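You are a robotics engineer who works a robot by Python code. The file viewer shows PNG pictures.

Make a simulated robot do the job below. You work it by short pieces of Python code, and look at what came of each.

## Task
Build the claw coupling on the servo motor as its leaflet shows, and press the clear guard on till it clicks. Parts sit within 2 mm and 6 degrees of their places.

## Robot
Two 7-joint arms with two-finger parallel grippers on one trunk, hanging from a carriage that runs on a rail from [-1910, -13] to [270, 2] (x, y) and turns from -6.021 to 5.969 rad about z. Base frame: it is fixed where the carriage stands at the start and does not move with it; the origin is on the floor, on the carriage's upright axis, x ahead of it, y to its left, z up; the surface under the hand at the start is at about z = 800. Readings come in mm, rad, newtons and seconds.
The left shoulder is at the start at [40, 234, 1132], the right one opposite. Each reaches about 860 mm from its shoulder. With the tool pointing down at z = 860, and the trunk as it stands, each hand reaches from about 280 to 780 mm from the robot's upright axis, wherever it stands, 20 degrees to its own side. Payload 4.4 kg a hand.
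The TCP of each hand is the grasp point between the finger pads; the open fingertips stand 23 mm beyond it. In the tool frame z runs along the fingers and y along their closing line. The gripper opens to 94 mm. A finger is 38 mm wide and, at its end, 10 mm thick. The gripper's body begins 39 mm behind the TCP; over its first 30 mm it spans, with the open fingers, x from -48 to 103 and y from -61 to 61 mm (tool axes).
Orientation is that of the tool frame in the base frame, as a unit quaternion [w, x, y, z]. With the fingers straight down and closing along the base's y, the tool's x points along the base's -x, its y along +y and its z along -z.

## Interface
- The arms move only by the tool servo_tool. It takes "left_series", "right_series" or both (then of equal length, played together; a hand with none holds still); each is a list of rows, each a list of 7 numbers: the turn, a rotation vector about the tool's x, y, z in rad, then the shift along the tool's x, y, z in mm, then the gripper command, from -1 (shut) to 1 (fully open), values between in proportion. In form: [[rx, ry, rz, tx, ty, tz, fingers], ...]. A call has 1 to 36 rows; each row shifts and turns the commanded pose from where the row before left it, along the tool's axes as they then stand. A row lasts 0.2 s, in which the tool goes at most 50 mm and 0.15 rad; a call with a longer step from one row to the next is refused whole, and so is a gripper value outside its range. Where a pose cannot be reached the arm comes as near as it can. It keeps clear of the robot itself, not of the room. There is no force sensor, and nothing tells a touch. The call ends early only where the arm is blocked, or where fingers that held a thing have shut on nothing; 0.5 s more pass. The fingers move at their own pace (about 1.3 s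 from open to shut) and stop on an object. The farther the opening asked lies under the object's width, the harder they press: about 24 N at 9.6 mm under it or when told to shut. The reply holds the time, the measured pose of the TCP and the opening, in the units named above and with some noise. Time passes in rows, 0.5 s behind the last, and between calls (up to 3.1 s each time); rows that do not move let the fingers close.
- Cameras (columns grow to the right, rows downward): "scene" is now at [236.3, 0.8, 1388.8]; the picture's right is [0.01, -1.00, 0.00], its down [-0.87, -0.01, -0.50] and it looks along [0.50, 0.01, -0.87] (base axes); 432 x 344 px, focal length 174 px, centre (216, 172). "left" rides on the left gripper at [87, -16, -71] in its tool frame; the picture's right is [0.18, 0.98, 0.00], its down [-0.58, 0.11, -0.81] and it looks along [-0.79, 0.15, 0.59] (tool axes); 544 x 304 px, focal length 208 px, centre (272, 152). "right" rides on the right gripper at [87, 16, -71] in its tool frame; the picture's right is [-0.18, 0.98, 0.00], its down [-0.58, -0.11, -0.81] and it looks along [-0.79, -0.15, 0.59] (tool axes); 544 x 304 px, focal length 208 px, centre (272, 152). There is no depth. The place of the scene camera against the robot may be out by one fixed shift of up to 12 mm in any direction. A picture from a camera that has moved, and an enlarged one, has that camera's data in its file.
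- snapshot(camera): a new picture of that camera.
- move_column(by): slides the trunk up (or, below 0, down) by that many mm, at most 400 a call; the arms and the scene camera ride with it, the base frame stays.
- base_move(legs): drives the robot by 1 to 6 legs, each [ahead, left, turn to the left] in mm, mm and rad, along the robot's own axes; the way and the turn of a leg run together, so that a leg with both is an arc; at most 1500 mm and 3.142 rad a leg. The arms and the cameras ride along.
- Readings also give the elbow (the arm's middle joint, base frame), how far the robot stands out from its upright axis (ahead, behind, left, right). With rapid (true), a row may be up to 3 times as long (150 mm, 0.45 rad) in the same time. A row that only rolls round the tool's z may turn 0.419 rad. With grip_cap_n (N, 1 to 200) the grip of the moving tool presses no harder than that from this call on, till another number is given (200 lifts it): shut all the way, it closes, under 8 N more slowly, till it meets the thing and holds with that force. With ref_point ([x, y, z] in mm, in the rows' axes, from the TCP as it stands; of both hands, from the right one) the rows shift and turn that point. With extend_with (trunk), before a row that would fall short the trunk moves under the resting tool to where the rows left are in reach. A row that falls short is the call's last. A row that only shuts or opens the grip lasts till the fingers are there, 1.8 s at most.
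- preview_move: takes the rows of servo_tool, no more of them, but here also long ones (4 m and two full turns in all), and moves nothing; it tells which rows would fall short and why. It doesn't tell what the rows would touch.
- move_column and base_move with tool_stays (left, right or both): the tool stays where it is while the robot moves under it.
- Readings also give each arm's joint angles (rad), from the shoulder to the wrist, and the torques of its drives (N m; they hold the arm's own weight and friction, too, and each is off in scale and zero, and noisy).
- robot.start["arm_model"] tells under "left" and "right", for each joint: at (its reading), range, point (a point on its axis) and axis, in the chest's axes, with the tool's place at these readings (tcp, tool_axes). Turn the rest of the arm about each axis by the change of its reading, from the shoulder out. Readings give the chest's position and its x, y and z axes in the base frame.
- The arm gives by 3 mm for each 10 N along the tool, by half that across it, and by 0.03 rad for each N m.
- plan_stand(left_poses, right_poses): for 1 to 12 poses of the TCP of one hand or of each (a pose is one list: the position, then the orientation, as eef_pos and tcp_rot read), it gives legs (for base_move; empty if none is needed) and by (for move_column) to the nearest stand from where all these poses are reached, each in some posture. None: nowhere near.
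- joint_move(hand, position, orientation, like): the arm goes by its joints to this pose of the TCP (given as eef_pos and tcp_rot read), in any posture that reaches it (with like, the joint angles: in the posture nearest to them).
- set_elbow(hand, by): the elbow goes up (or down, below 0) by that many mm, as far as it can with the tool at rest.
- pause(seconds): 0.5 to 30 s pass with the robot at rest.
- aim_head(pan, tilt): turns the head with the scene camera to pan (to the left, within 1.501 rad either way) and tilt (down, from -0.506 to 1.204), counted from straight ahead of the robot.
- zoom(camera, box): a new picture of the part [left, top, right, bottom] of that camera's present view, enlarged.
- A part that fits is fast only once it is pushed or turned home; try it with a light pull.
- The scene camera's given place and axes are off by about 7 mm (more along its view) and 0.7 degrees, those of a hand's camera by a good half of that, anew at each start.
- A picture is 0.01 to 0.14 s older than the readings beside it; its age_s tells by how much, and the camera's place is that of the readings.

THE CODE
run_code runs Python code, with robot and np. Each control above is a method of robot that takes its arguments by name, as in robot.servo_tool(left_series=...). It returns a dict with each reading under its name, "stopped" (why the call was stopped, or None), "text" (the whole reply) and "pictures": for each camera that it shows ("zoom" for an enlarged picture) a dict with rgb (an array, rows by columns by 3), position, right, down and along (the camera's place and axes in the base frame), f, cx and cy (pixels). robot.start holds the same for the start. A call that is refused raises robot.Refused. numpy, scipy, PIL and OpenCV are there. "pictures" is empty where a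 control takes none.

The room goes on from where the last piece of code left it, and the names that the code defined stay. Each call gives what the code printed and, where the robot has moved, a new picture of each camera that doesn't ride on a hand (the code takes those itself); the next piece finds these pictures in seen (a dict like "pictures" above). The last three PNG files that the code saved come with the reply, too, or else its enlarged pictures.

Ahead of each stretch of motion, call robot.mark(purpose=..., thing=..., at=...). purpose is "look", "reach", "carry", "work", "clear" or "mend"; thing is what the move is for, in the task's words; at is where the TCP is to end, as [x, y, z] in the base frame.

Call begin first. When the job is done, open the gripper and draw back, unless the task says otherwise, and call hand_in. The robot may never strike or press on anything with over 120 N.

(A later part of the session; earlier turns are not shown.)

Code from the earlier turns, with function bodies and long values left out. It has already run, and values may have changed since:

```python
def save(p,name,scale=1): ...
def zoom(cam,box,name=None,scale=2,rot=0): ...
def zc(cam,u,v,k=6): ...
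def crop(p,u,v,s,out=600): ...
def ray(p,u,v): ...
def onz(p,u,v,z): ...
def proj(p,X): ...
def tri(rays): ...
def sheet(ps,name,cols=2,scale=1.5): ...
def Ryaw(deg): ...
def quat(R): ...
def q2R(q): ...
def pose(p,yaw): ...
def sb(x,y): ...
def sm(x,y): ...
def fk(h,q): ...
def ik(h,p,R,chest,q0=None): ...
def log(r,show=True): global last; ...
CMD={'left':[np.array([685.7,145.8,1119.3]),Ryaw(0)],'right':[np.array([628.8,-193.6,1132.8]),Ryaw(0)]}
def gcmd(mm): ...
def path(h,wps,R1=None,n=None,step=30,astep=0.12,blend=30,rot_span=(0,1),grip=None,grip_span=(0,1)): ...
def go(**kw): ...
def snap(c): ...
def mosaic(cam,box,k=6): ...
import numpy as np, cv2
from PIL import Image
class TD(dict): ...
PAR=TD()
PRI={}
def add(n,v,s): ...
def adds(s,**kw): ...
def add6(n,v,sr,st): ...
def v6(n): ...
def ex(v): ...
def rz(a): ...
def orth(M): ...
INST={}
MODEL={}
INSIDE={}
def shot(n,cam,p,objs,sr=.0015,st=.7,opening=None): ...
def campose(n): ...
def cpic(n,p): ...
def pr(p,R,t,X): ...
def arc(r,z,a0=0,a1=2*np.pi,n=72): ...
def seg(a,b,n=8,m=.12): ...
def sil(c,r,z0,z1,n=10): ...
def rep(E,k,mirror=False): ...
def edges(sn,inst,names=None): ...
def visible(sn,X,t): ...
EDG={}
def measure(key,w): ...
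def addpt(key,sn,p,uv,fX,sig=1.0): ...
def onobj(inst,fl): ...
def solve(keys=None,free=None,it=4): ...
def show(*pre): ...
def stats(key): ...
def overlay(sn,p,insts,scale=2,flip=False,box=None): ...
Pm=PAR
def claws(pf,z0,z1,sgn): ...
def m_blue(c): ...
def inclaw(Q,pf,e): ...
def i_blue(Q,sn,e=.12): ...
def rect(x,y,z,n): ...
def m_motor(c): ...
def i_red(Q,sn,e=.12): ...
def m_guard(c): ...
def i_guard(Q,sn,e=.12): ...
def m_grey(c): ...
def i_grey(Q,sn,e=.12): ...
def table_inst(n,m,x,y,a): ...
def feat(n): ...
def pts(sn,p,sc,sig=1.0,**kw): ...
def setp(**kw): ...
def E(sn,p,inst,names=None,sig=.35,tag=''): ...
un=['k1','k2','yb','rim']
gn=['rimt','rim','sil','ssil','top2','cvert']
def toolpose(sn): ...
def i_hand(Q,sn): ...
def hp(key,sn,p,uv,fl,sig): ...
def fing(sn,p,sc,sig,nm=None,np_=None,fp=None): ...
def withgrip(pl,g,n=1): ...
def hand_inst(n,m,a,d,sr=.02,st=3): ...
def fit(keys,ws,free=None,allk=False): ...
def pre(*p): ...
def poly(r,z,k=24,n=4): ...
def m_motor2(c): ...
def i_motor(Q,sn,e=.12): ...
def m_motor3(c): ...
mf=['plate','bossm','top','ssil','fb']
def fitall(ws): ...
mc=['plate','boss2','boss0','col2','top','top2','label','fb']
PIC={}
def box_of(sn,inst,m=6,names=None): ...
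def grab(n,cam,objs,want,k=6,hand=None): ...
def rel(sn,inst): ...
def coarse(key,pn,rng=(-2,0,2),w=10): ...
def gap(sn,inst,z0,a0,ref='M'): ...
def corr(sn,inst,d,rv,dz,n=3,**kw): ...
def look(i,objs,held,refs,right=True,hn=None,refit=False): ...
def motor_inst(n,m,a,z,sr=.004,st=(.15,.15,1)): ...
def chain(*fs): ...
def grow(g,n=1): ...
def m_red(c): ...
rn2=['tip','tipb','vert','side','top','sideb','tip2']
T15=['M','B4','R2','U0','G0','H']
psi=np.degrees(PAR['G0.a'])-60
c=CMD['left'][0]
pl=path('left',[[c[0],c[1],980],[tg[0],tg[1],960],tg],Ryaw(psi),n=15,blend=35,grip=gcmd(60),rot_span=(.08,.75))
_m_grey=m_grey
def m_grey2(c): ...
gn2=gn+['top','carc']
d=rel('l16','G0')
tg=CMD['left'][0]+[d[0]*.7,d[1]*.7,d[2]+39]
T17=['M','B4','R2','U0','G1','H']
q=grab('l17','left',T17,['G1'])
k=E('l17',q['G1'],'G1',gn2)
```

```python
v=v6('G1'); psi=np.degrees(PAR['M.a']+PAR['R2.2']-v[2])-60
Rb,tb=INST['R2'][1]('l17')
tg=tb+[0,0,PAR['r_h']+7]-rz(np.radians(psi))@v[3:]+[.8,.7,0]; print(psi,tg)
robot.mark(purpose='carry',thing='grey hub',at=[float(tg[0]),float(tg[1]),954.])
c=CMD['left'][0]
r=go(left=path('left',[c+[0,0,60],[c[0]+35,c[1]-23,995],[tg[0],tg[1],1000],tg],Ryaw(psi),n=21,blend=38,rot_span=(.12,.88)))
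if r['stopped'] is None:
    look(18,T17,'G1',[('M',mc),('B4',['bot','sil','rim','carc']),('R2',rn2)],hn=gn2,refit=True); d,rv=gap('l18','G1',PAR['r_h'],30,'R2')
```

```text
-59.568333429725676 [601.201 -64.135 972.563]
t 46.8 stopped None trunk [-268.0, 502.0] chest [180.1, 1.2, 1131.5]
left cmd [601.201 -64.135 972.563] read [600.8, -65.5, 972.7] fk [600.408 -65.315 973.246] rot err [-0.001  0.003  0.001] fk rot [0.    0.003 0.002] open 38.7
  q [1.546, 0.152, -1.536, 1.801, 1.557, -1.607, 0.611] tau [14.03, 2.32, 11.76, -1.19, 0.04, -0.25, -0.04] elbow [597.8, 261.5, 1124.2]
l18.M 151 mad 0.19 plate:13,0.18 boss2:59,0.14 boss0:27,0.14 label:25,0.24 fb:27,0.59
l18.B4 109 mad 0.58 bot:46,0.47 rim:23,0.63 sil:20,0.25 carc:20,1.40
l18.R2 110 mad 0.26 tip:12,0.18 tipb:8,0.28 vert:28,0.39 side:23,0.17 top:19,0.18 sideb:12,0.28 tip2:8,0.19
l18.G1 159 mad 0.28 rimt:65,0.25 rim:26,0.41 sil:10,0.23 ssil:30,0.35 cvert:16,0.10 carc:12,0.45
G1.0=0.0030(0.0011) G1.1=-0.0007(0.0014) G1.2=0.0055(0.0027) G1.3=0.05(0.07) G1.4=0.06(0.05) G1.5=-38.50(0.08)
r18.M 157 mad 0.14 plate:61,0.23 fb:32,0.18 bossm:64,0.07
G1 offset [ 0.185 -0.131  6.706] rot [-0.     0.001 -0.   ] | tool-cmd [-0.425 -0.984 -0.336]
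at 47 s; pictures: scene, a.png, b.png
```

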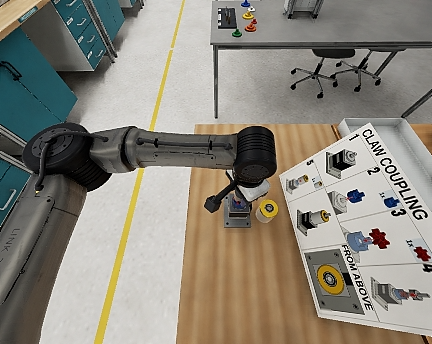

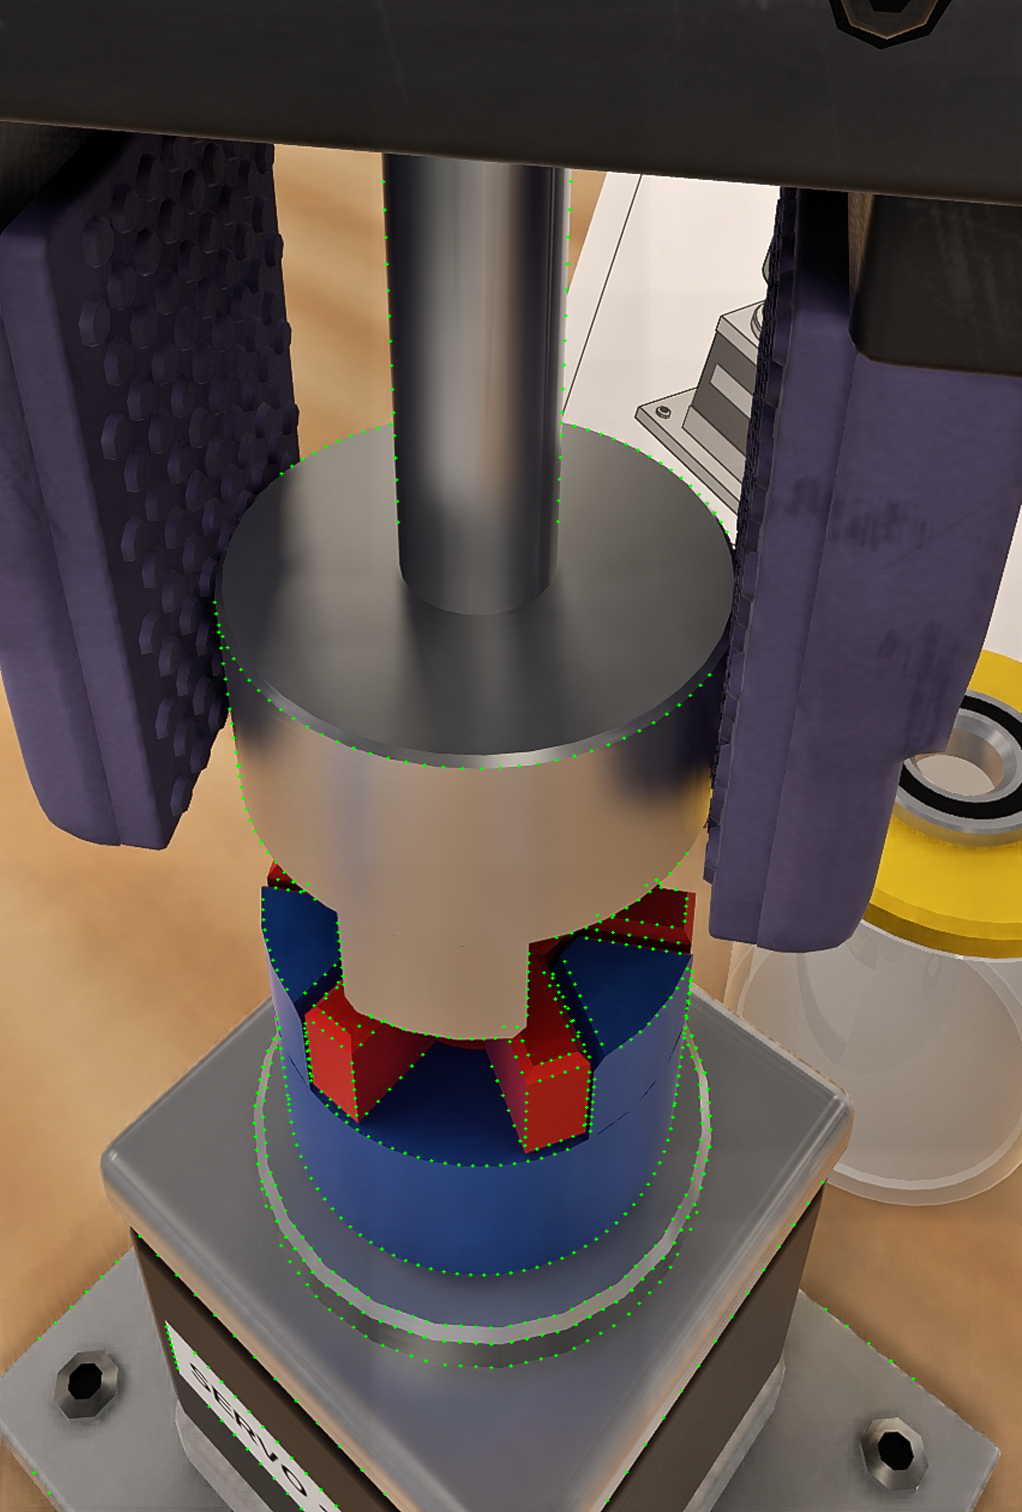

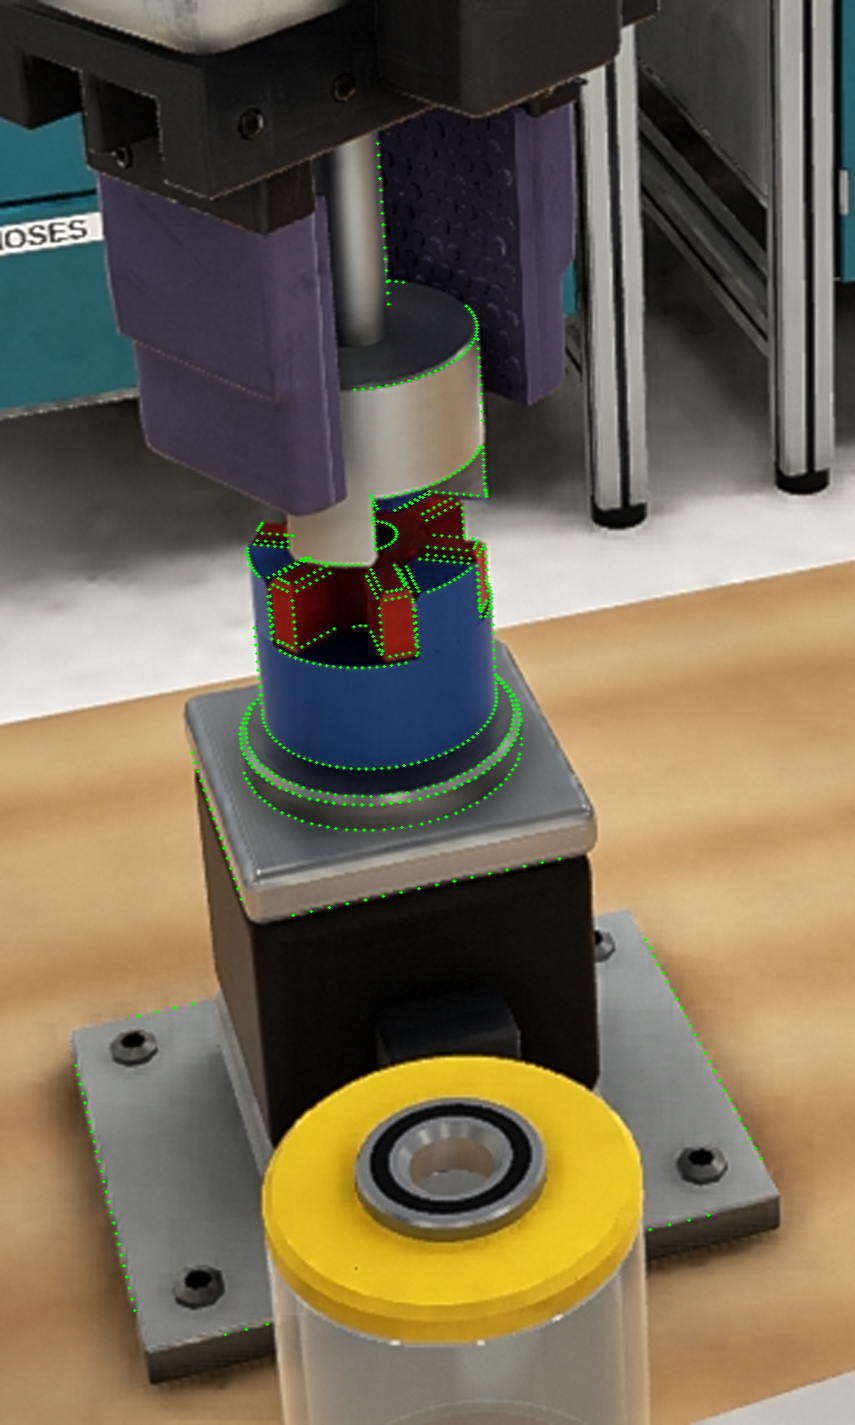

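```python
c=CMD['left'][0]
robot.mark(purpose='work',thing='grey hub',at=[601,-65,954.])
r=go(left=path('left',[c+[0,-.1,-21.5]],n=8))
look(19,T17,'G1',[('M',mc),('B4',['bot','sil'])],hn=gn2,refit=True); d,rv=gap('l19','G1',PAR['r_h']-PAR['g_h'],30,'R2')
```

```text
t 48.6 stopped None trunk [-268.0, 502.0] chest [180.2, 1.3, 1131.5]
left cmd [601.201 -64.235 951.063] read [599.5, -65.7, 954.9] fk [600.061 -66.367 955.132] rot err [0.002 0.003 0.001] fk rot [-0.     0.003  0.002] open 38.7
  q [1.518, 0.15, -1.557, 1.799, 1.524, -1.588, 0.611] tau [12.28, 2.07, 9.74, -1.49, -0.19, -0.1, -0.08] elbow [592.9, 260.9, 1112.1]
l19.M 161 mad 0.15 plate:18,0.27 boss2:54,0.23 boss0:24,0.35 label:33,0.04 fb:32,0.14
l19.B4 61 mad 0.97 bot:47,1.00 sil:14,0.94
l19.G1 159 mad 0.27 rimt:65,0.29 rim:26,0.26 sil:10,0.28 ssil:30,0.34 cvert:16,0.12 carc:12,0.44
G1.0=0.0028(0.0010) G1.1=-0.0003(0.0013) G1.2=0.0059(0.0027) G1.3=0.03(0.07) G1.4=0.06(0.05) G1.5=-38.48(0.07)
r19.M 157 mad 0.14 plate:61,0.23 fb:32,0.15 bossm:64,0.07
G1 offset [-0.174 -0.655 -0.351] rot [0.001 0.001 0.002] | tool-cmd [-0.772 -1.425  2.691]
at 49 s; pictures: scene, a.png, b.png
```

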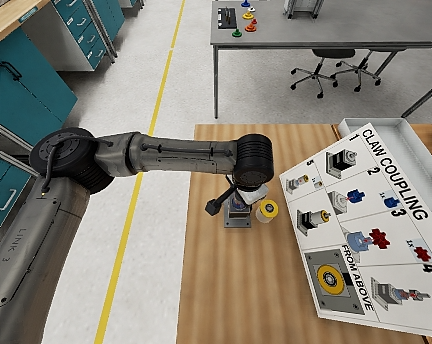

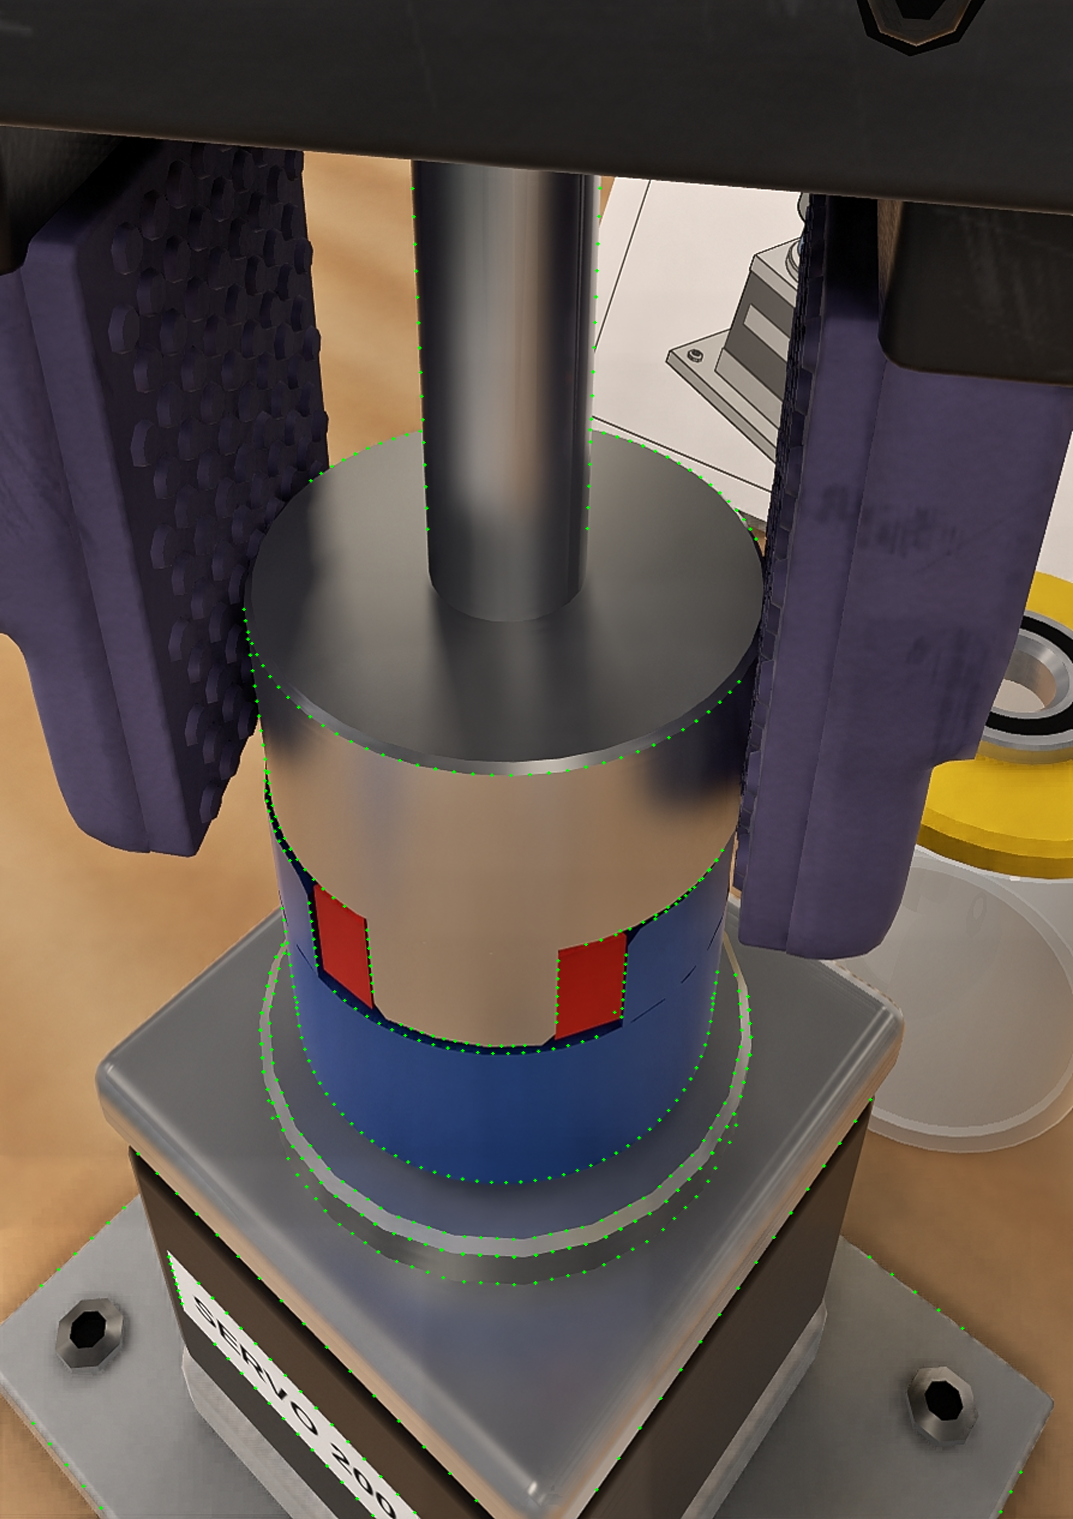

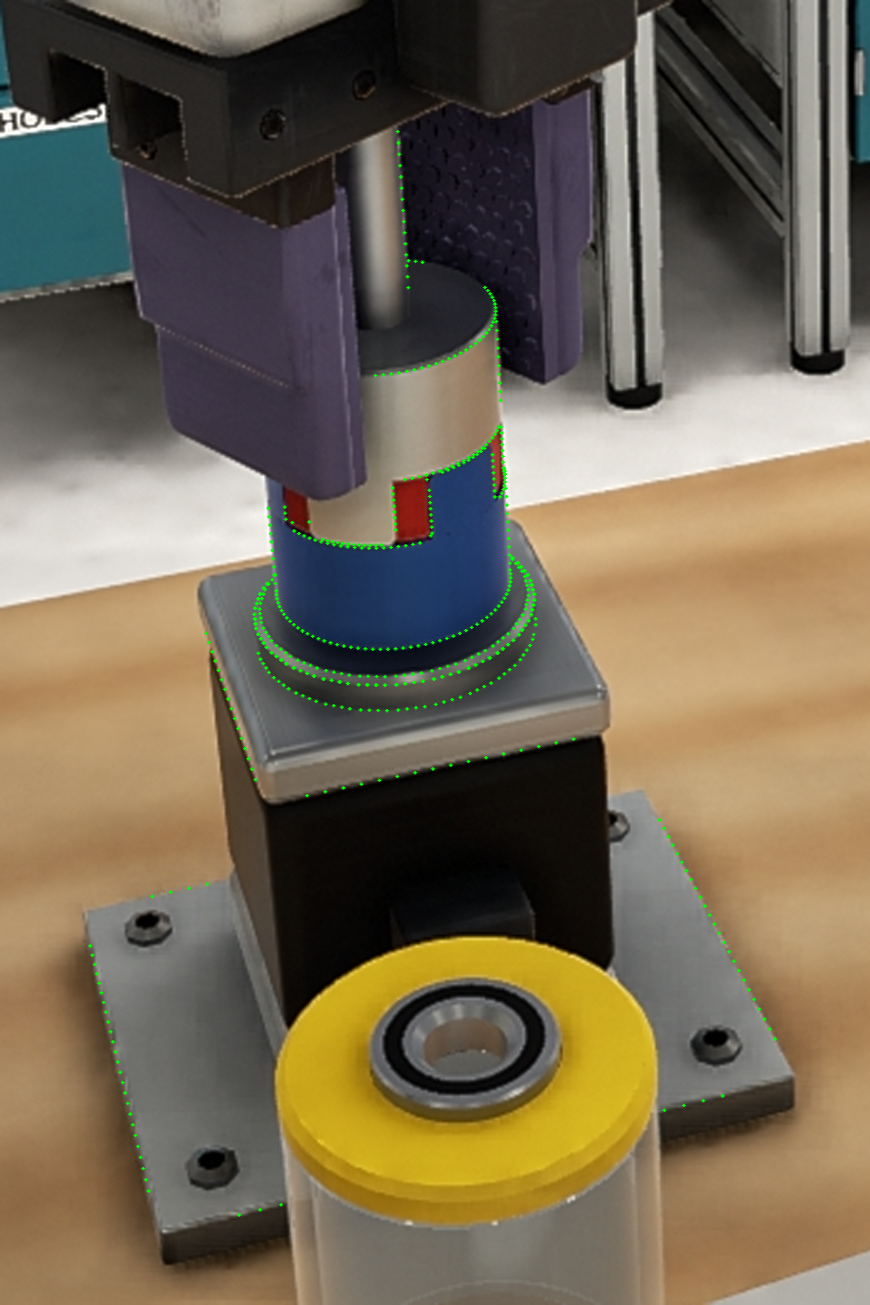

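```python
motor_inst('G2','grey',0,116,sr=.01,st=(.4,.4,1))
c=CMD['left'][0]
robot.mark(purpose='clear',thing='grey hub',at=[601,-65,954])
r=go(left=chain(lambda:path('left',[c+[0,.3,2]],n=1),lambda:grow(gcmd(56))))
tg=np.array([PAR['U0.x'],PAR['U0.y'],PAR['tz']+98])+[1.0,1.2,0]
robot.mark(purpose='reach',thing='clear guard',at=[float(tg[0]),float(tg[1]),871.])
c=CMD['left'][0]
pl=path('left',[[c[0],c[1],1036],[tg[0],tg[1],1036],tg],Ryaw(65),n=22,blend=28,grip=gcmd(76),rot_span=(0,.92))
pv=robot.preview_move(left_series=pl[0])['text']; print(pv,np.abs(np.array(pl[0])[:,2]).max())
if 'every row' in pv:
    r=go(left=pl)
    T20=['M','B4','R2','U0','G2','H']
    look(20,T20,None,[('U0',un)],right=False); d=rel('l20','U0')
    qr=grab('r20','right',T20,[],hand='l20'); qr['M']=mosaic('right',[240,62,335,190]); Image.fromarray(qr['M']['rgb']).resize((855,1152)).rotate(180).save('b.png')
    sheet([Image.fromarray(PIC['l20']['full']['rgb']).rotate(180),zoom('scene',[190,120,340,240])],'c.png',1,2)
```

```text
t 49.5 stopped None trunk [-268.0, 502.0] chest [180.2, 1.1, 1131.4]
left cmd [601.201 -63.935 953.063] read [600.2, -65.6, 953.2] fk [600.325 -64.191 954.029] rot err [-0.001  0.003  0.001] fk rot [0.002 0.002 0.003] open 55.6
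  q [1.517, 0.155, -1.559, 1.803, 1.522, -1.588, 0.611] tau [14.19, 1.92, 11.6, -1.27, 0.12, -0.35, -0.06] elbow [594.6, 261.1, 1111.8]
every row is in reach 0.14026302112467443
t 54.4 stopped None trunk [-268.0, 502.0] chest [179.8, 2.2, 1128.6]
left cmd [ 589.673 -155.805  897.277] read [588.7, -157.9, 898.6] fk [ 589.41  -157.434  903.036] rot err [ 0.002  0.004 -0.003] fk rot [ 0.003  0.003 -0.001] open 75.6
  q [1.482, -0.099, -1.667, 1.553, 1.487, -1.485, 2.793] tau [13.89, 1.05, 11.29, -0.86, 0.07, -0.27, -0.08] elbow [588.6, 168.8, 1094.5]
l20.U0 275 mad 0.44 k1:72,0.42 k2:72,0.44 rim:90,0.49 yb:41,0.45
tool [ 589.846 -157.172  898.293] cmd [ 589.673 -155.805  897.277] rot vs cmd [ 0.002  0.004 -0.004] U0 - tool [ -1.172   0.167 -99.016]
at 54 s; pictures: scene, a.png, b.png, c.png
```

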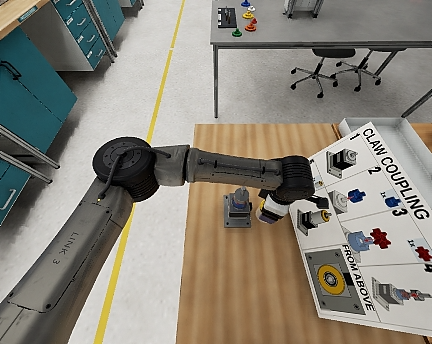

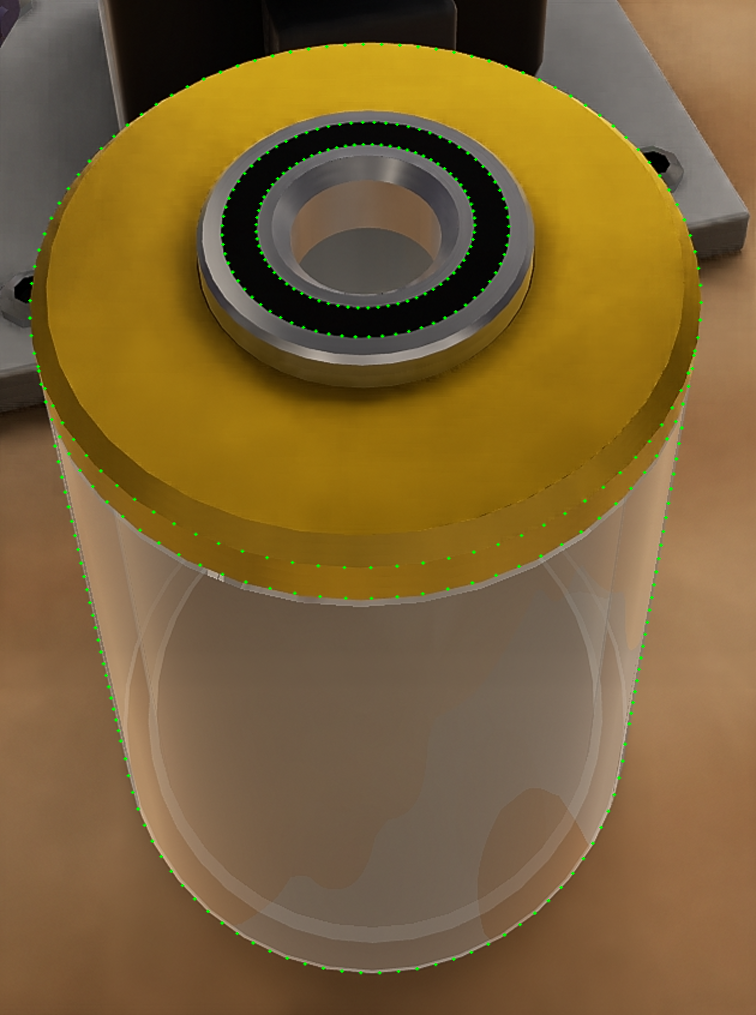

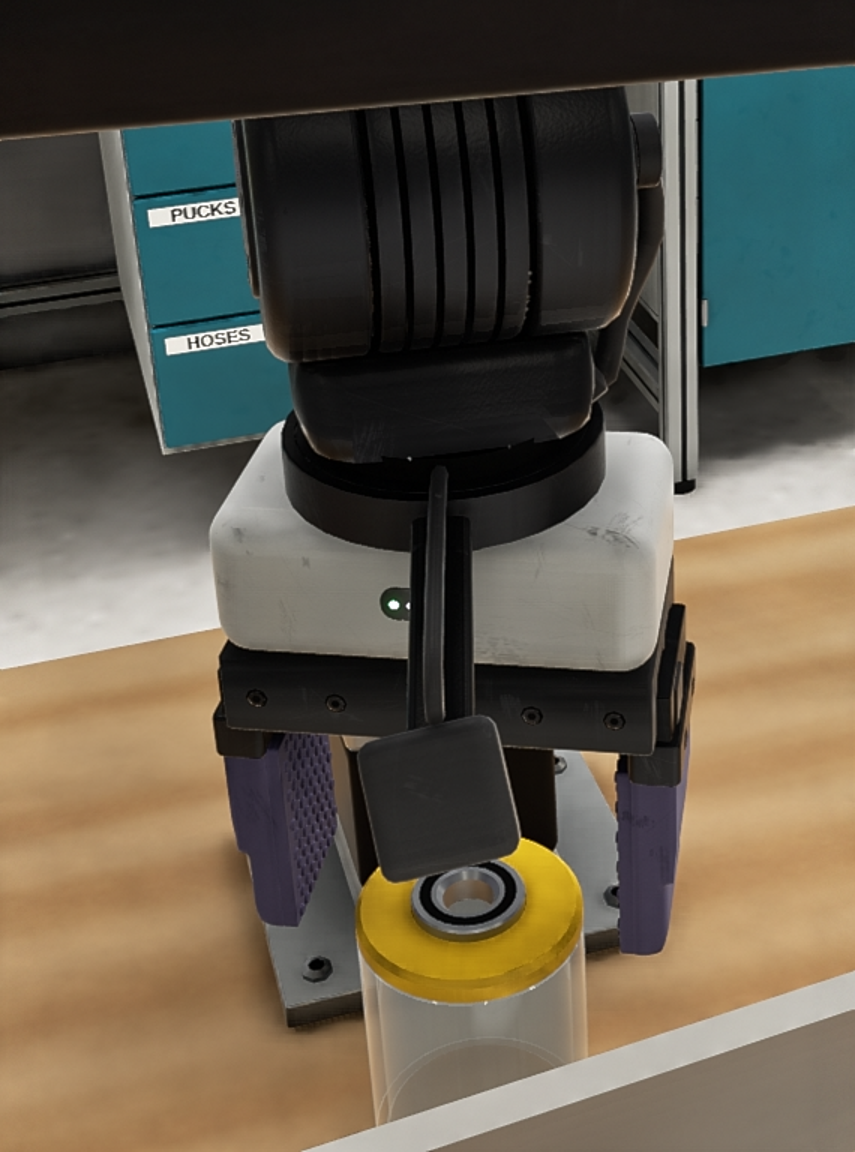

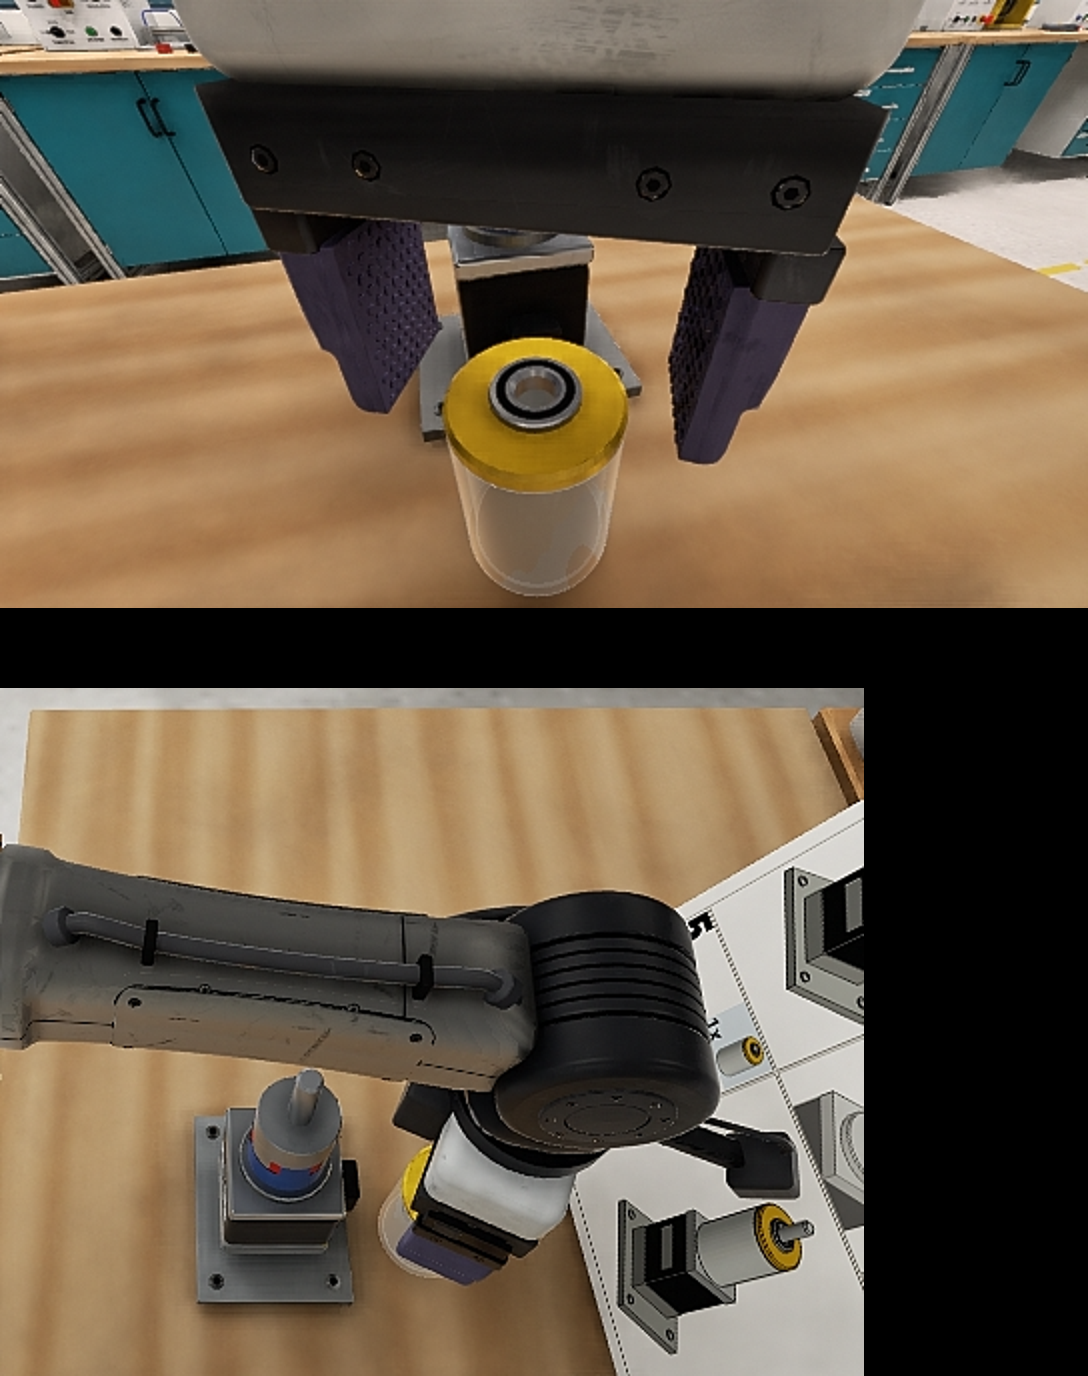

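```python
add('u_z0',-.4,.5); add('u_tR',28,.5)
def m_guard2(c):
    d=m_guard(c); d['bot']=lambda:arc(Pm['u_tR'],Pm['u_z0'],n=96); d['sil']=lambda:sil(c,Pm['u_tR'],0,Pm['u_y'],24); return d
MODEL['guard']=m_guard2
E('l20',PIC['l20']['U0'],'U0')
qs=grab('s20','scene',T20,[['G2','M']],hand='l20'); fit([E('s20',qs['M'],'M',mf)],(12,8,4),pre('s20')); fit([E('s20',qs['M'],'G2',['rimt','rim','ssil','top2','cvert'])],(6,4),pre('G2')); show('G2')
tg=CMD['left'][0]+[d[0]*.8,d[1]*.8,d[2]+71.5]
r=go(left=withgrip(path('left',[tg],n=5,grip=gcmd(68)),-1,2))
hand_inst('U1','guard',0,[0,0,-71.5]); PRI['U1.2']=(0,0)
T21=['M','B4','R2','U1','G2','H']
q=grab('l21','left',T21,['U1'])
k=E('l21',q['U1'],'U1'); coarse(k,['U1.3','U1.4','U1.5'],(-1.5,0,1.5)); fit([k],(6,4,3),pre('U1')); show('U1')
overlay('l21',q['U1'],['U1'],1.0,True).save('a.png')
```

```text
s20.M 158 mad 0.15 plate:63,0.24 fb:32,0.19 bossm:63,0.07
s20.G2 208 mad 0.19 rimt:89,0.21 rim:27,0.21 ssil:32,0.17 top2:36,0.13 cvert:24,0.30
G2.0=0.0001(0.0020) G2.1=0.0029(0.0024) G2.2=-0.0025(0.0074) G2.3=0.01(0.20) G2.4=-0.37(0.11) G2.5=115.41(0.54)
t 56.9 stopped None trunk [-268.0, 502.0] chest [179.3, 1.3, 1132.3]
left cmd [ 588.736 -155.671  869.761] read [589.8, -158.8, 869.6] fk [ 588.462 -156.947  870.481] rot err [ 0.002  0.004 -0.003] fk rot [ 0.003  0.004 -0.002] open 55.7
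  q [1.436, -0.103, -1.71, 1.534, 1.445, -1.445, 2.787] tau [13.78, 1.0, 11.19, -0.81, 0.06, -0.26, -0.04] elbow [585.4, 169.1, 1078.4]
l21.U1 302 mad 0.47 k1:72,0.38 k2:72,0.67 rim:43,0.90 yb:37,0.61 bot:40,0.36 sil:38,0.29
U1.0=-0.0040(0.0005) U1.1=-0.0012(0.0005) U1.2=0.00(0.00) U1.3=-0.00(0.03) U1.4=-0.27(0.03) U1.5=-69.99(0.04)
at 57 s; pictures: scene, a.png
```

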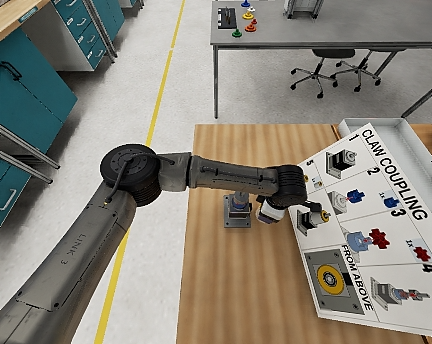

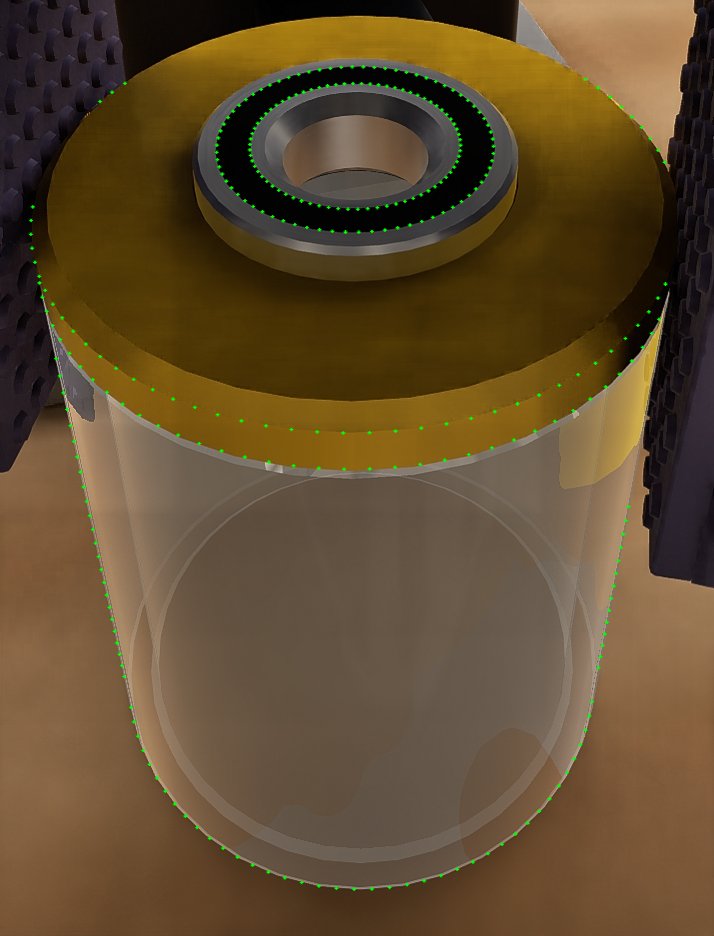

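```python
v=v6('U1'); psi=0
tg=np.array([PAR['M.x'],PAR['M.y'],960.])-rz(np.radians(psi))@v[3:]+[.6,.9,0]; print(tg)
robot.mark(purpose='carry',thing='clear guard',at=[float(tg[0]),float(tg[1]),960.])
c=CMD['left'][0]
pl=path('left',[[c[0],c[1],1085],[tg[0],tg[1],1085],tg],Ryaw(psi),n=23,blend=24,rot_span=(.25,.9))
pv=robot.preview_move(left_series=pl[0])['text']; print(pv)
if 'every row' in pv:
    r=go(left=pl)
    if r['stopped'] is None:
        INSIDE['guard']=lambda Q,sn: i_guard(Q,sn)&(Q[:,2]>PAR['u_y']-1)
        un2=['k1','k2','rim','yb','bot','sil']
        look(22,T21,None,[('M',mc),('B4',['bot','sil'])])
        INSIDE['guard']=i_guard; k=E('l22',PIC['l22']['M'] if False else mosaic('left',box_of('l22','U1')),'U1'); fit([k],(8,4,3),pre('U1')); show('U1')
        d,rv=gap('l22','U1',PAR['m_fz'],0); overlay('l22',EDG[k][1],['U1','M','B4'],1.0,True).save('c.png')
```

```text
[ 600.99   -63.927 1029.987]
every row is in reach
t 61.8 stopped None trunk [-268.0, 502.0] chest [179.2, 1.3, 1132.2]
left cmd [ 600.99   -63.927 1029.987] read [601.1, -64.9, 1031.0] fk [ 601.587  -64.042 1030.414] rot err [ 0.002  0.004 -0.002] fk rot [-0.     0.004  0.002] open 55.7
  q [1.6, 0.147, -1.433, 1.785, 1.634, -1.703, 1.646] tau [14.37, 2.61, 12.25, -2.31, 0.09, -0.25, -0.09] elbow [594.7, 260.9, 1148.4]
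l22.M 39 mad 0.15 plate:2,0.29 boss2:32,0.14 boss0:5,0.21
l22.B4 52 mad 0.53 bot:34,0.50 sil:18,0.60
r22.M 174 mad 0.14 plate:79,0.21 fb:32,0.15 bossm:63,0.08
l22.U1 311 mad 0.48 k1:72,0.41 k2:72,0.54 rim:52,0.56 yb:37,0.69 bot:40,0.27 sil:38,0.47
U1.0=-0.0045(0.0005) U1.1=-0.0012(0.0005) U1.2=0.00(0.00) U1.3=0.06(0.03) U1.4=-0.30(0.03) U1.5=-70.01(0.03)
U1 offset [ 0.899  0.177 75.085] rot [-0.005  0.002 -0.01 ] | tool-cmd [ 0.478 -0.673  0.092]
at 62 s; pictures: scene, a.png, b.png, c.png
```

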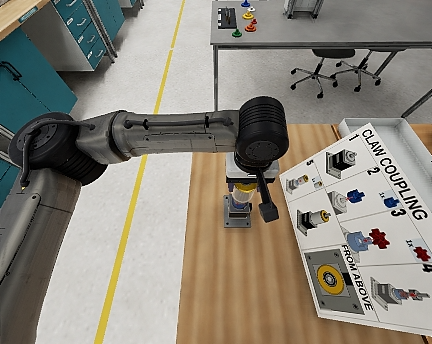

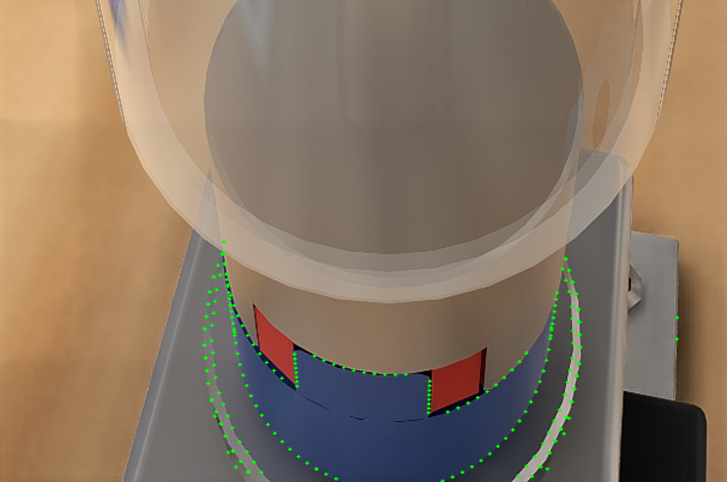

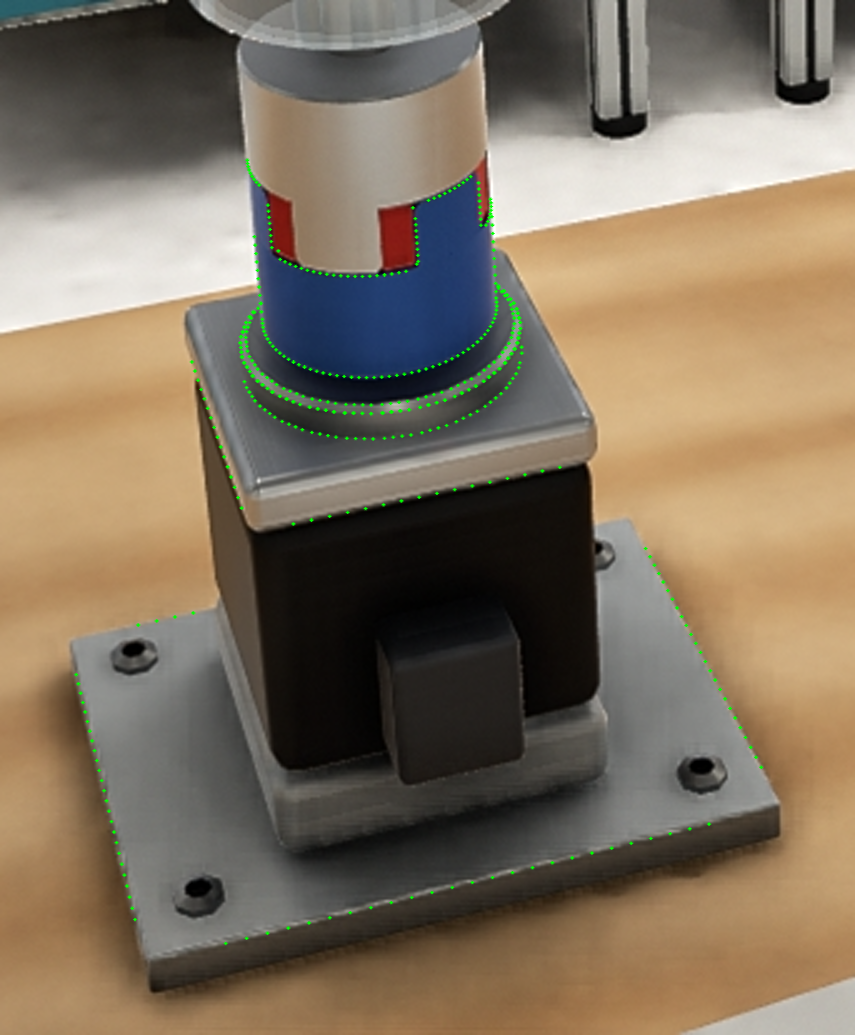

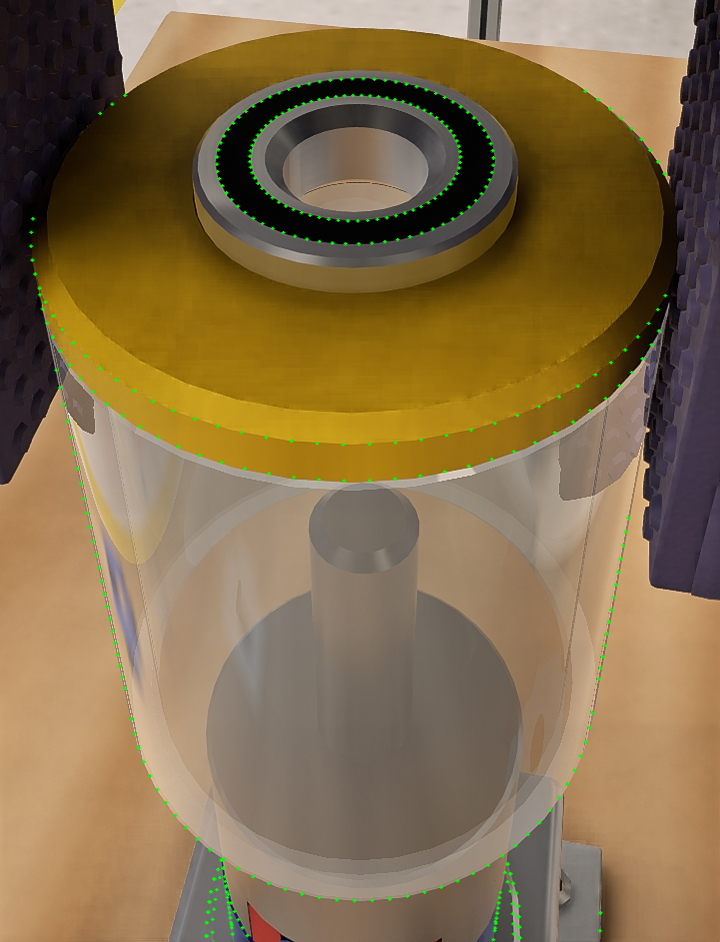

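```python
def lookU(i,right=True):
    ln,rn_='l%d'%i,'r%d'%i
    q=grab(ln,'left',T21,[['U1','M']]); p=q['M']
    INSIDE['guard']=lambda Q,sn: i_guard(Q,sn)&(Q[:,2]>PAR['u_y']-1)
    ks=[E(ln,p,'B4',['bot','sil','rim','cvert']),E(ln,p,'M',['plate','boss2','boss0','fb']),E(ln,p,'G2',['rimt','top2','rim','cvert'],1.0)]
    coarse(ks[0],[ln+'.3',ln+'.4',ln+'.5'],(-1.3,0,1.3),8); fit(ks,(5,3,3),pre(ln))
    INSIDE['guard']=i_guard; k=E(ln,p,'U1'); coarse(k,['U1.5'],(-1.5,0,1.5,3,4.5)); fit([k],(6,4,3),pre('U1')); show('U1')
    if right:
        qr=grab(rn_,'right',T21,[['U1','M']],hand=ln); k1=E(rn_,qr['M'],'M',mf); fit([k1],(12,8,4),pre(rn_)); k2=E(rn_,qr['M'],'U1'); measure(k2,2.5)
        solve(ks+[k,k1,k2],pre(ln,rn_,'U1'),3); stats(k2); overlay(rn_,qr['M'],['U1'],2.2,True).save('b.png')
    INSIDE['guard']=lambda Q,sn: i_guard(Q,sn)&(Q[:,2]>PAR['u_y']-1)
    overlay(ln,p,['U1','M','B4','G2'],1.1,True).save('a.png')
    return gap(ln,'U1',PAR['m_fz'],0)
rv[2]=0
r=go(left=corr('l22','U1',[.75,.35],rv*.6,-35.5,7))
d,rv=lookU(23)
```

```text
t 63.7 stopped None trunk [-268.0, 502.0] chest [178.7, 2.0, 1130.4]
left cmd [600.149 -64.481 994.488] read [599.7, -64.6, 995.9] fk [599.479 -63.611 998.532] rot err [-0.003  0.005  0.   ] fk rot [-0.004  0.004  0.002] open 55.7
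  q [1.564, 0.154, -1.484, 1.805, 1.587, -1.655, 1.653] tau [14.29, 1.66, 12.15, -1.91, 0.13, -0.36, -0.09] elbow [595.2, 258.5, 1134.3]
l23.B4 94 mad 0.99 bot:38,1.12 rim:26,1.22 sil:14,0.48 cvert:16,0.66
l23.M 85 mad 0.11 plate:1,0.23 boss2:51,0.10 boss0:32,0.10 fb:1,0.55
l23.G2 111 mad 0.37 rimt:65,0.30 rim:22,0.99 cvert:24,0.35
l23.U1 311 mad 0.48 k1:72,0.40 k2:72,0.54 rim:52,0.59 yb:37,0.61 bot:40,0.33 sil:38,0.47
U1.0=-0.0046(0.0005) U1.1=-0.0012(0.0005) U1.2=0.00(0.00) U1.3=0.06(0.03) U1.4=-0.31(0.03) U1.5=-70.01(0.03)
r23.M 175 mad 0.17 plate:79,0.23 fb:32,0.16 bossm:64,0.12
r23.U1 119 mad 0.21 rim:22,0.20 yb:15,0.25 bot:48,0.19 sil:34,0.19
U1 offset [-0.92   1.018 40.666] rot [-0.005  0.002 -0.009] | tool-cmd [-0.495  0.751  1.169]
at 64 s; pictures: scene, b.png, a.png
```

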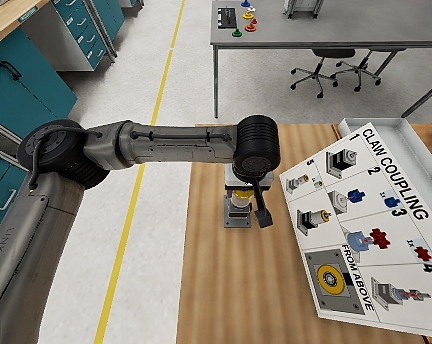

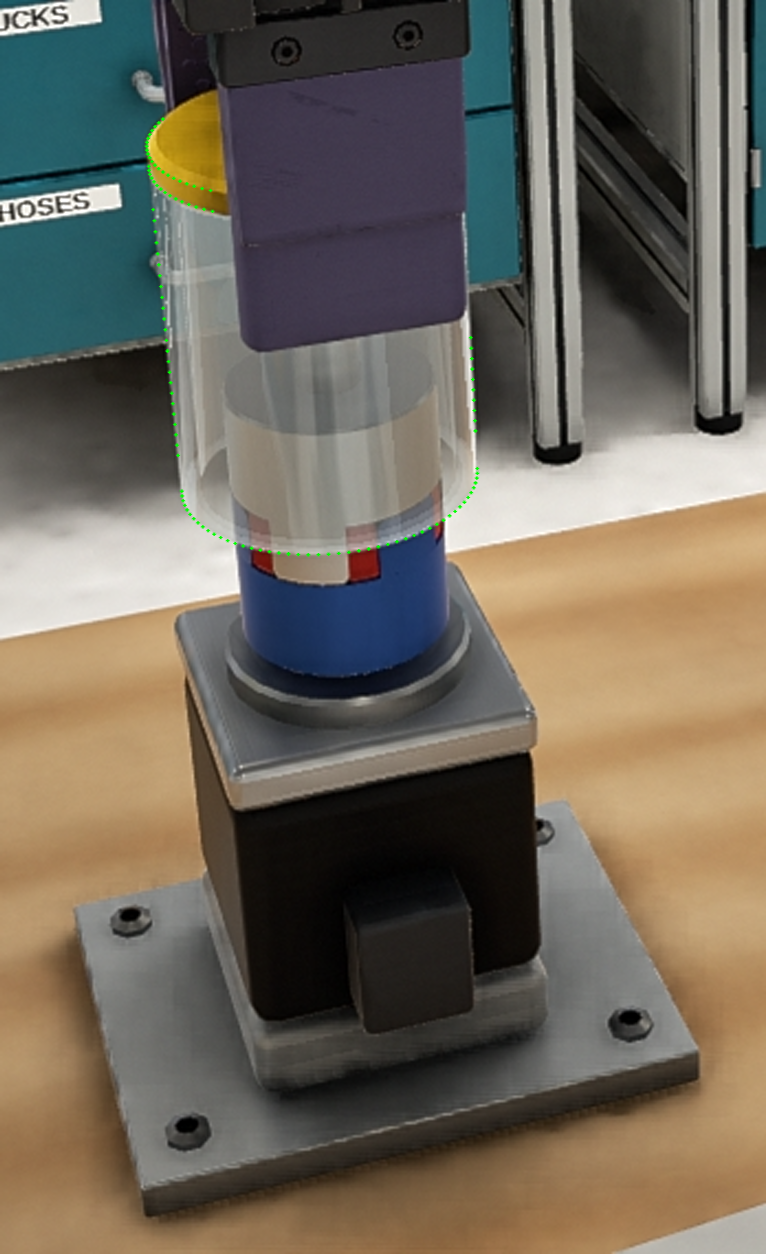

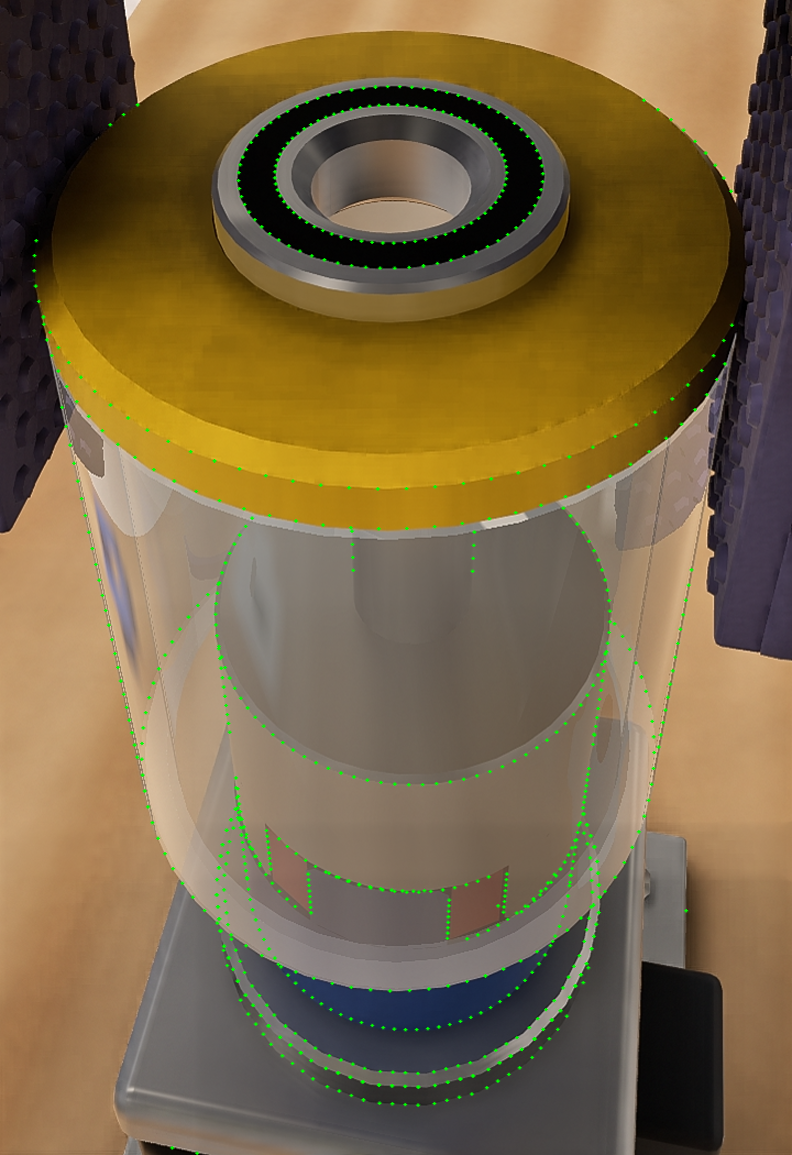

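```python
c=CMD['left'][0]; e=np.array([.7,-1.3,0])
r=go(left=path('left',[c+e+[0,0,-2],c+e+[0,0,-16]],ex([.002,0,0])@CMD['left'][1],n=7,blend=1))
d,rv=lookU(24)
```

```text
t 65.3 stopped None trunk [-268.0, 502.0] chest [178.7, 2.0, 1130.4]
left cmd [600.849 -65.781 978.488] read [601.6, -65.9, 978.5] fk [600.613 -65.678 980.54 ] rot err [-0.001  0.001  0.   ] fk rot [-0.001  0.001  0.002] open 55.7
  q [1.539, 0.148, -1.508, 1.799, 1.553, -1.639, 1.651] tau [14.29, 1.52, 11.8, -1.3, 0.01, -0.26, -0.02] elbow [597.0, 260.7, 1117.8]
l24.B4 80 mad 0.59 bot:22,0.51 rim:28,0.97 sil:14,0.51 cvert:16,0.41
l24.M 97 mad 0.38 plate:1,0.87 boss2:54,0.42 boss0:33,0.19 fb:9,0.71
l24.G2 117 mad 0.96 rimt:45,1.20 rim:22,1.66 top2:26,0.34 cvert:24,0.42
l24.U1 300 mad 0.49 k1:72,0.39 k2:61,0.60 rim:52,0.64 yb:37,0.59 bot:40,0.32 sil:38,0.44
U1.0=-0.0047(0.0005) U1.1=-0.0012(0.0005) U1.2=0.00(0.00) U1.3=0.05(0.03) U1.4=-0.32(0.03) U1.5=-70.00(0.04)
r24.M 170 mad 0.14 plate:79,0.18 fb:32,0.21 bossm:59,0.06
r24.U1 119 mad 0.38 rim:23,0.44 yb:15,0.68 bot:48,0.49 sil:33,0.27
U1 offset [ 0.823 -0.107 22.47 ] rot [-0.    -0.004 -0.008] | tool-cmd [ 0.123  0.576 -1.057]
at 65 s; pictures: scene, b.png, a.png
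```

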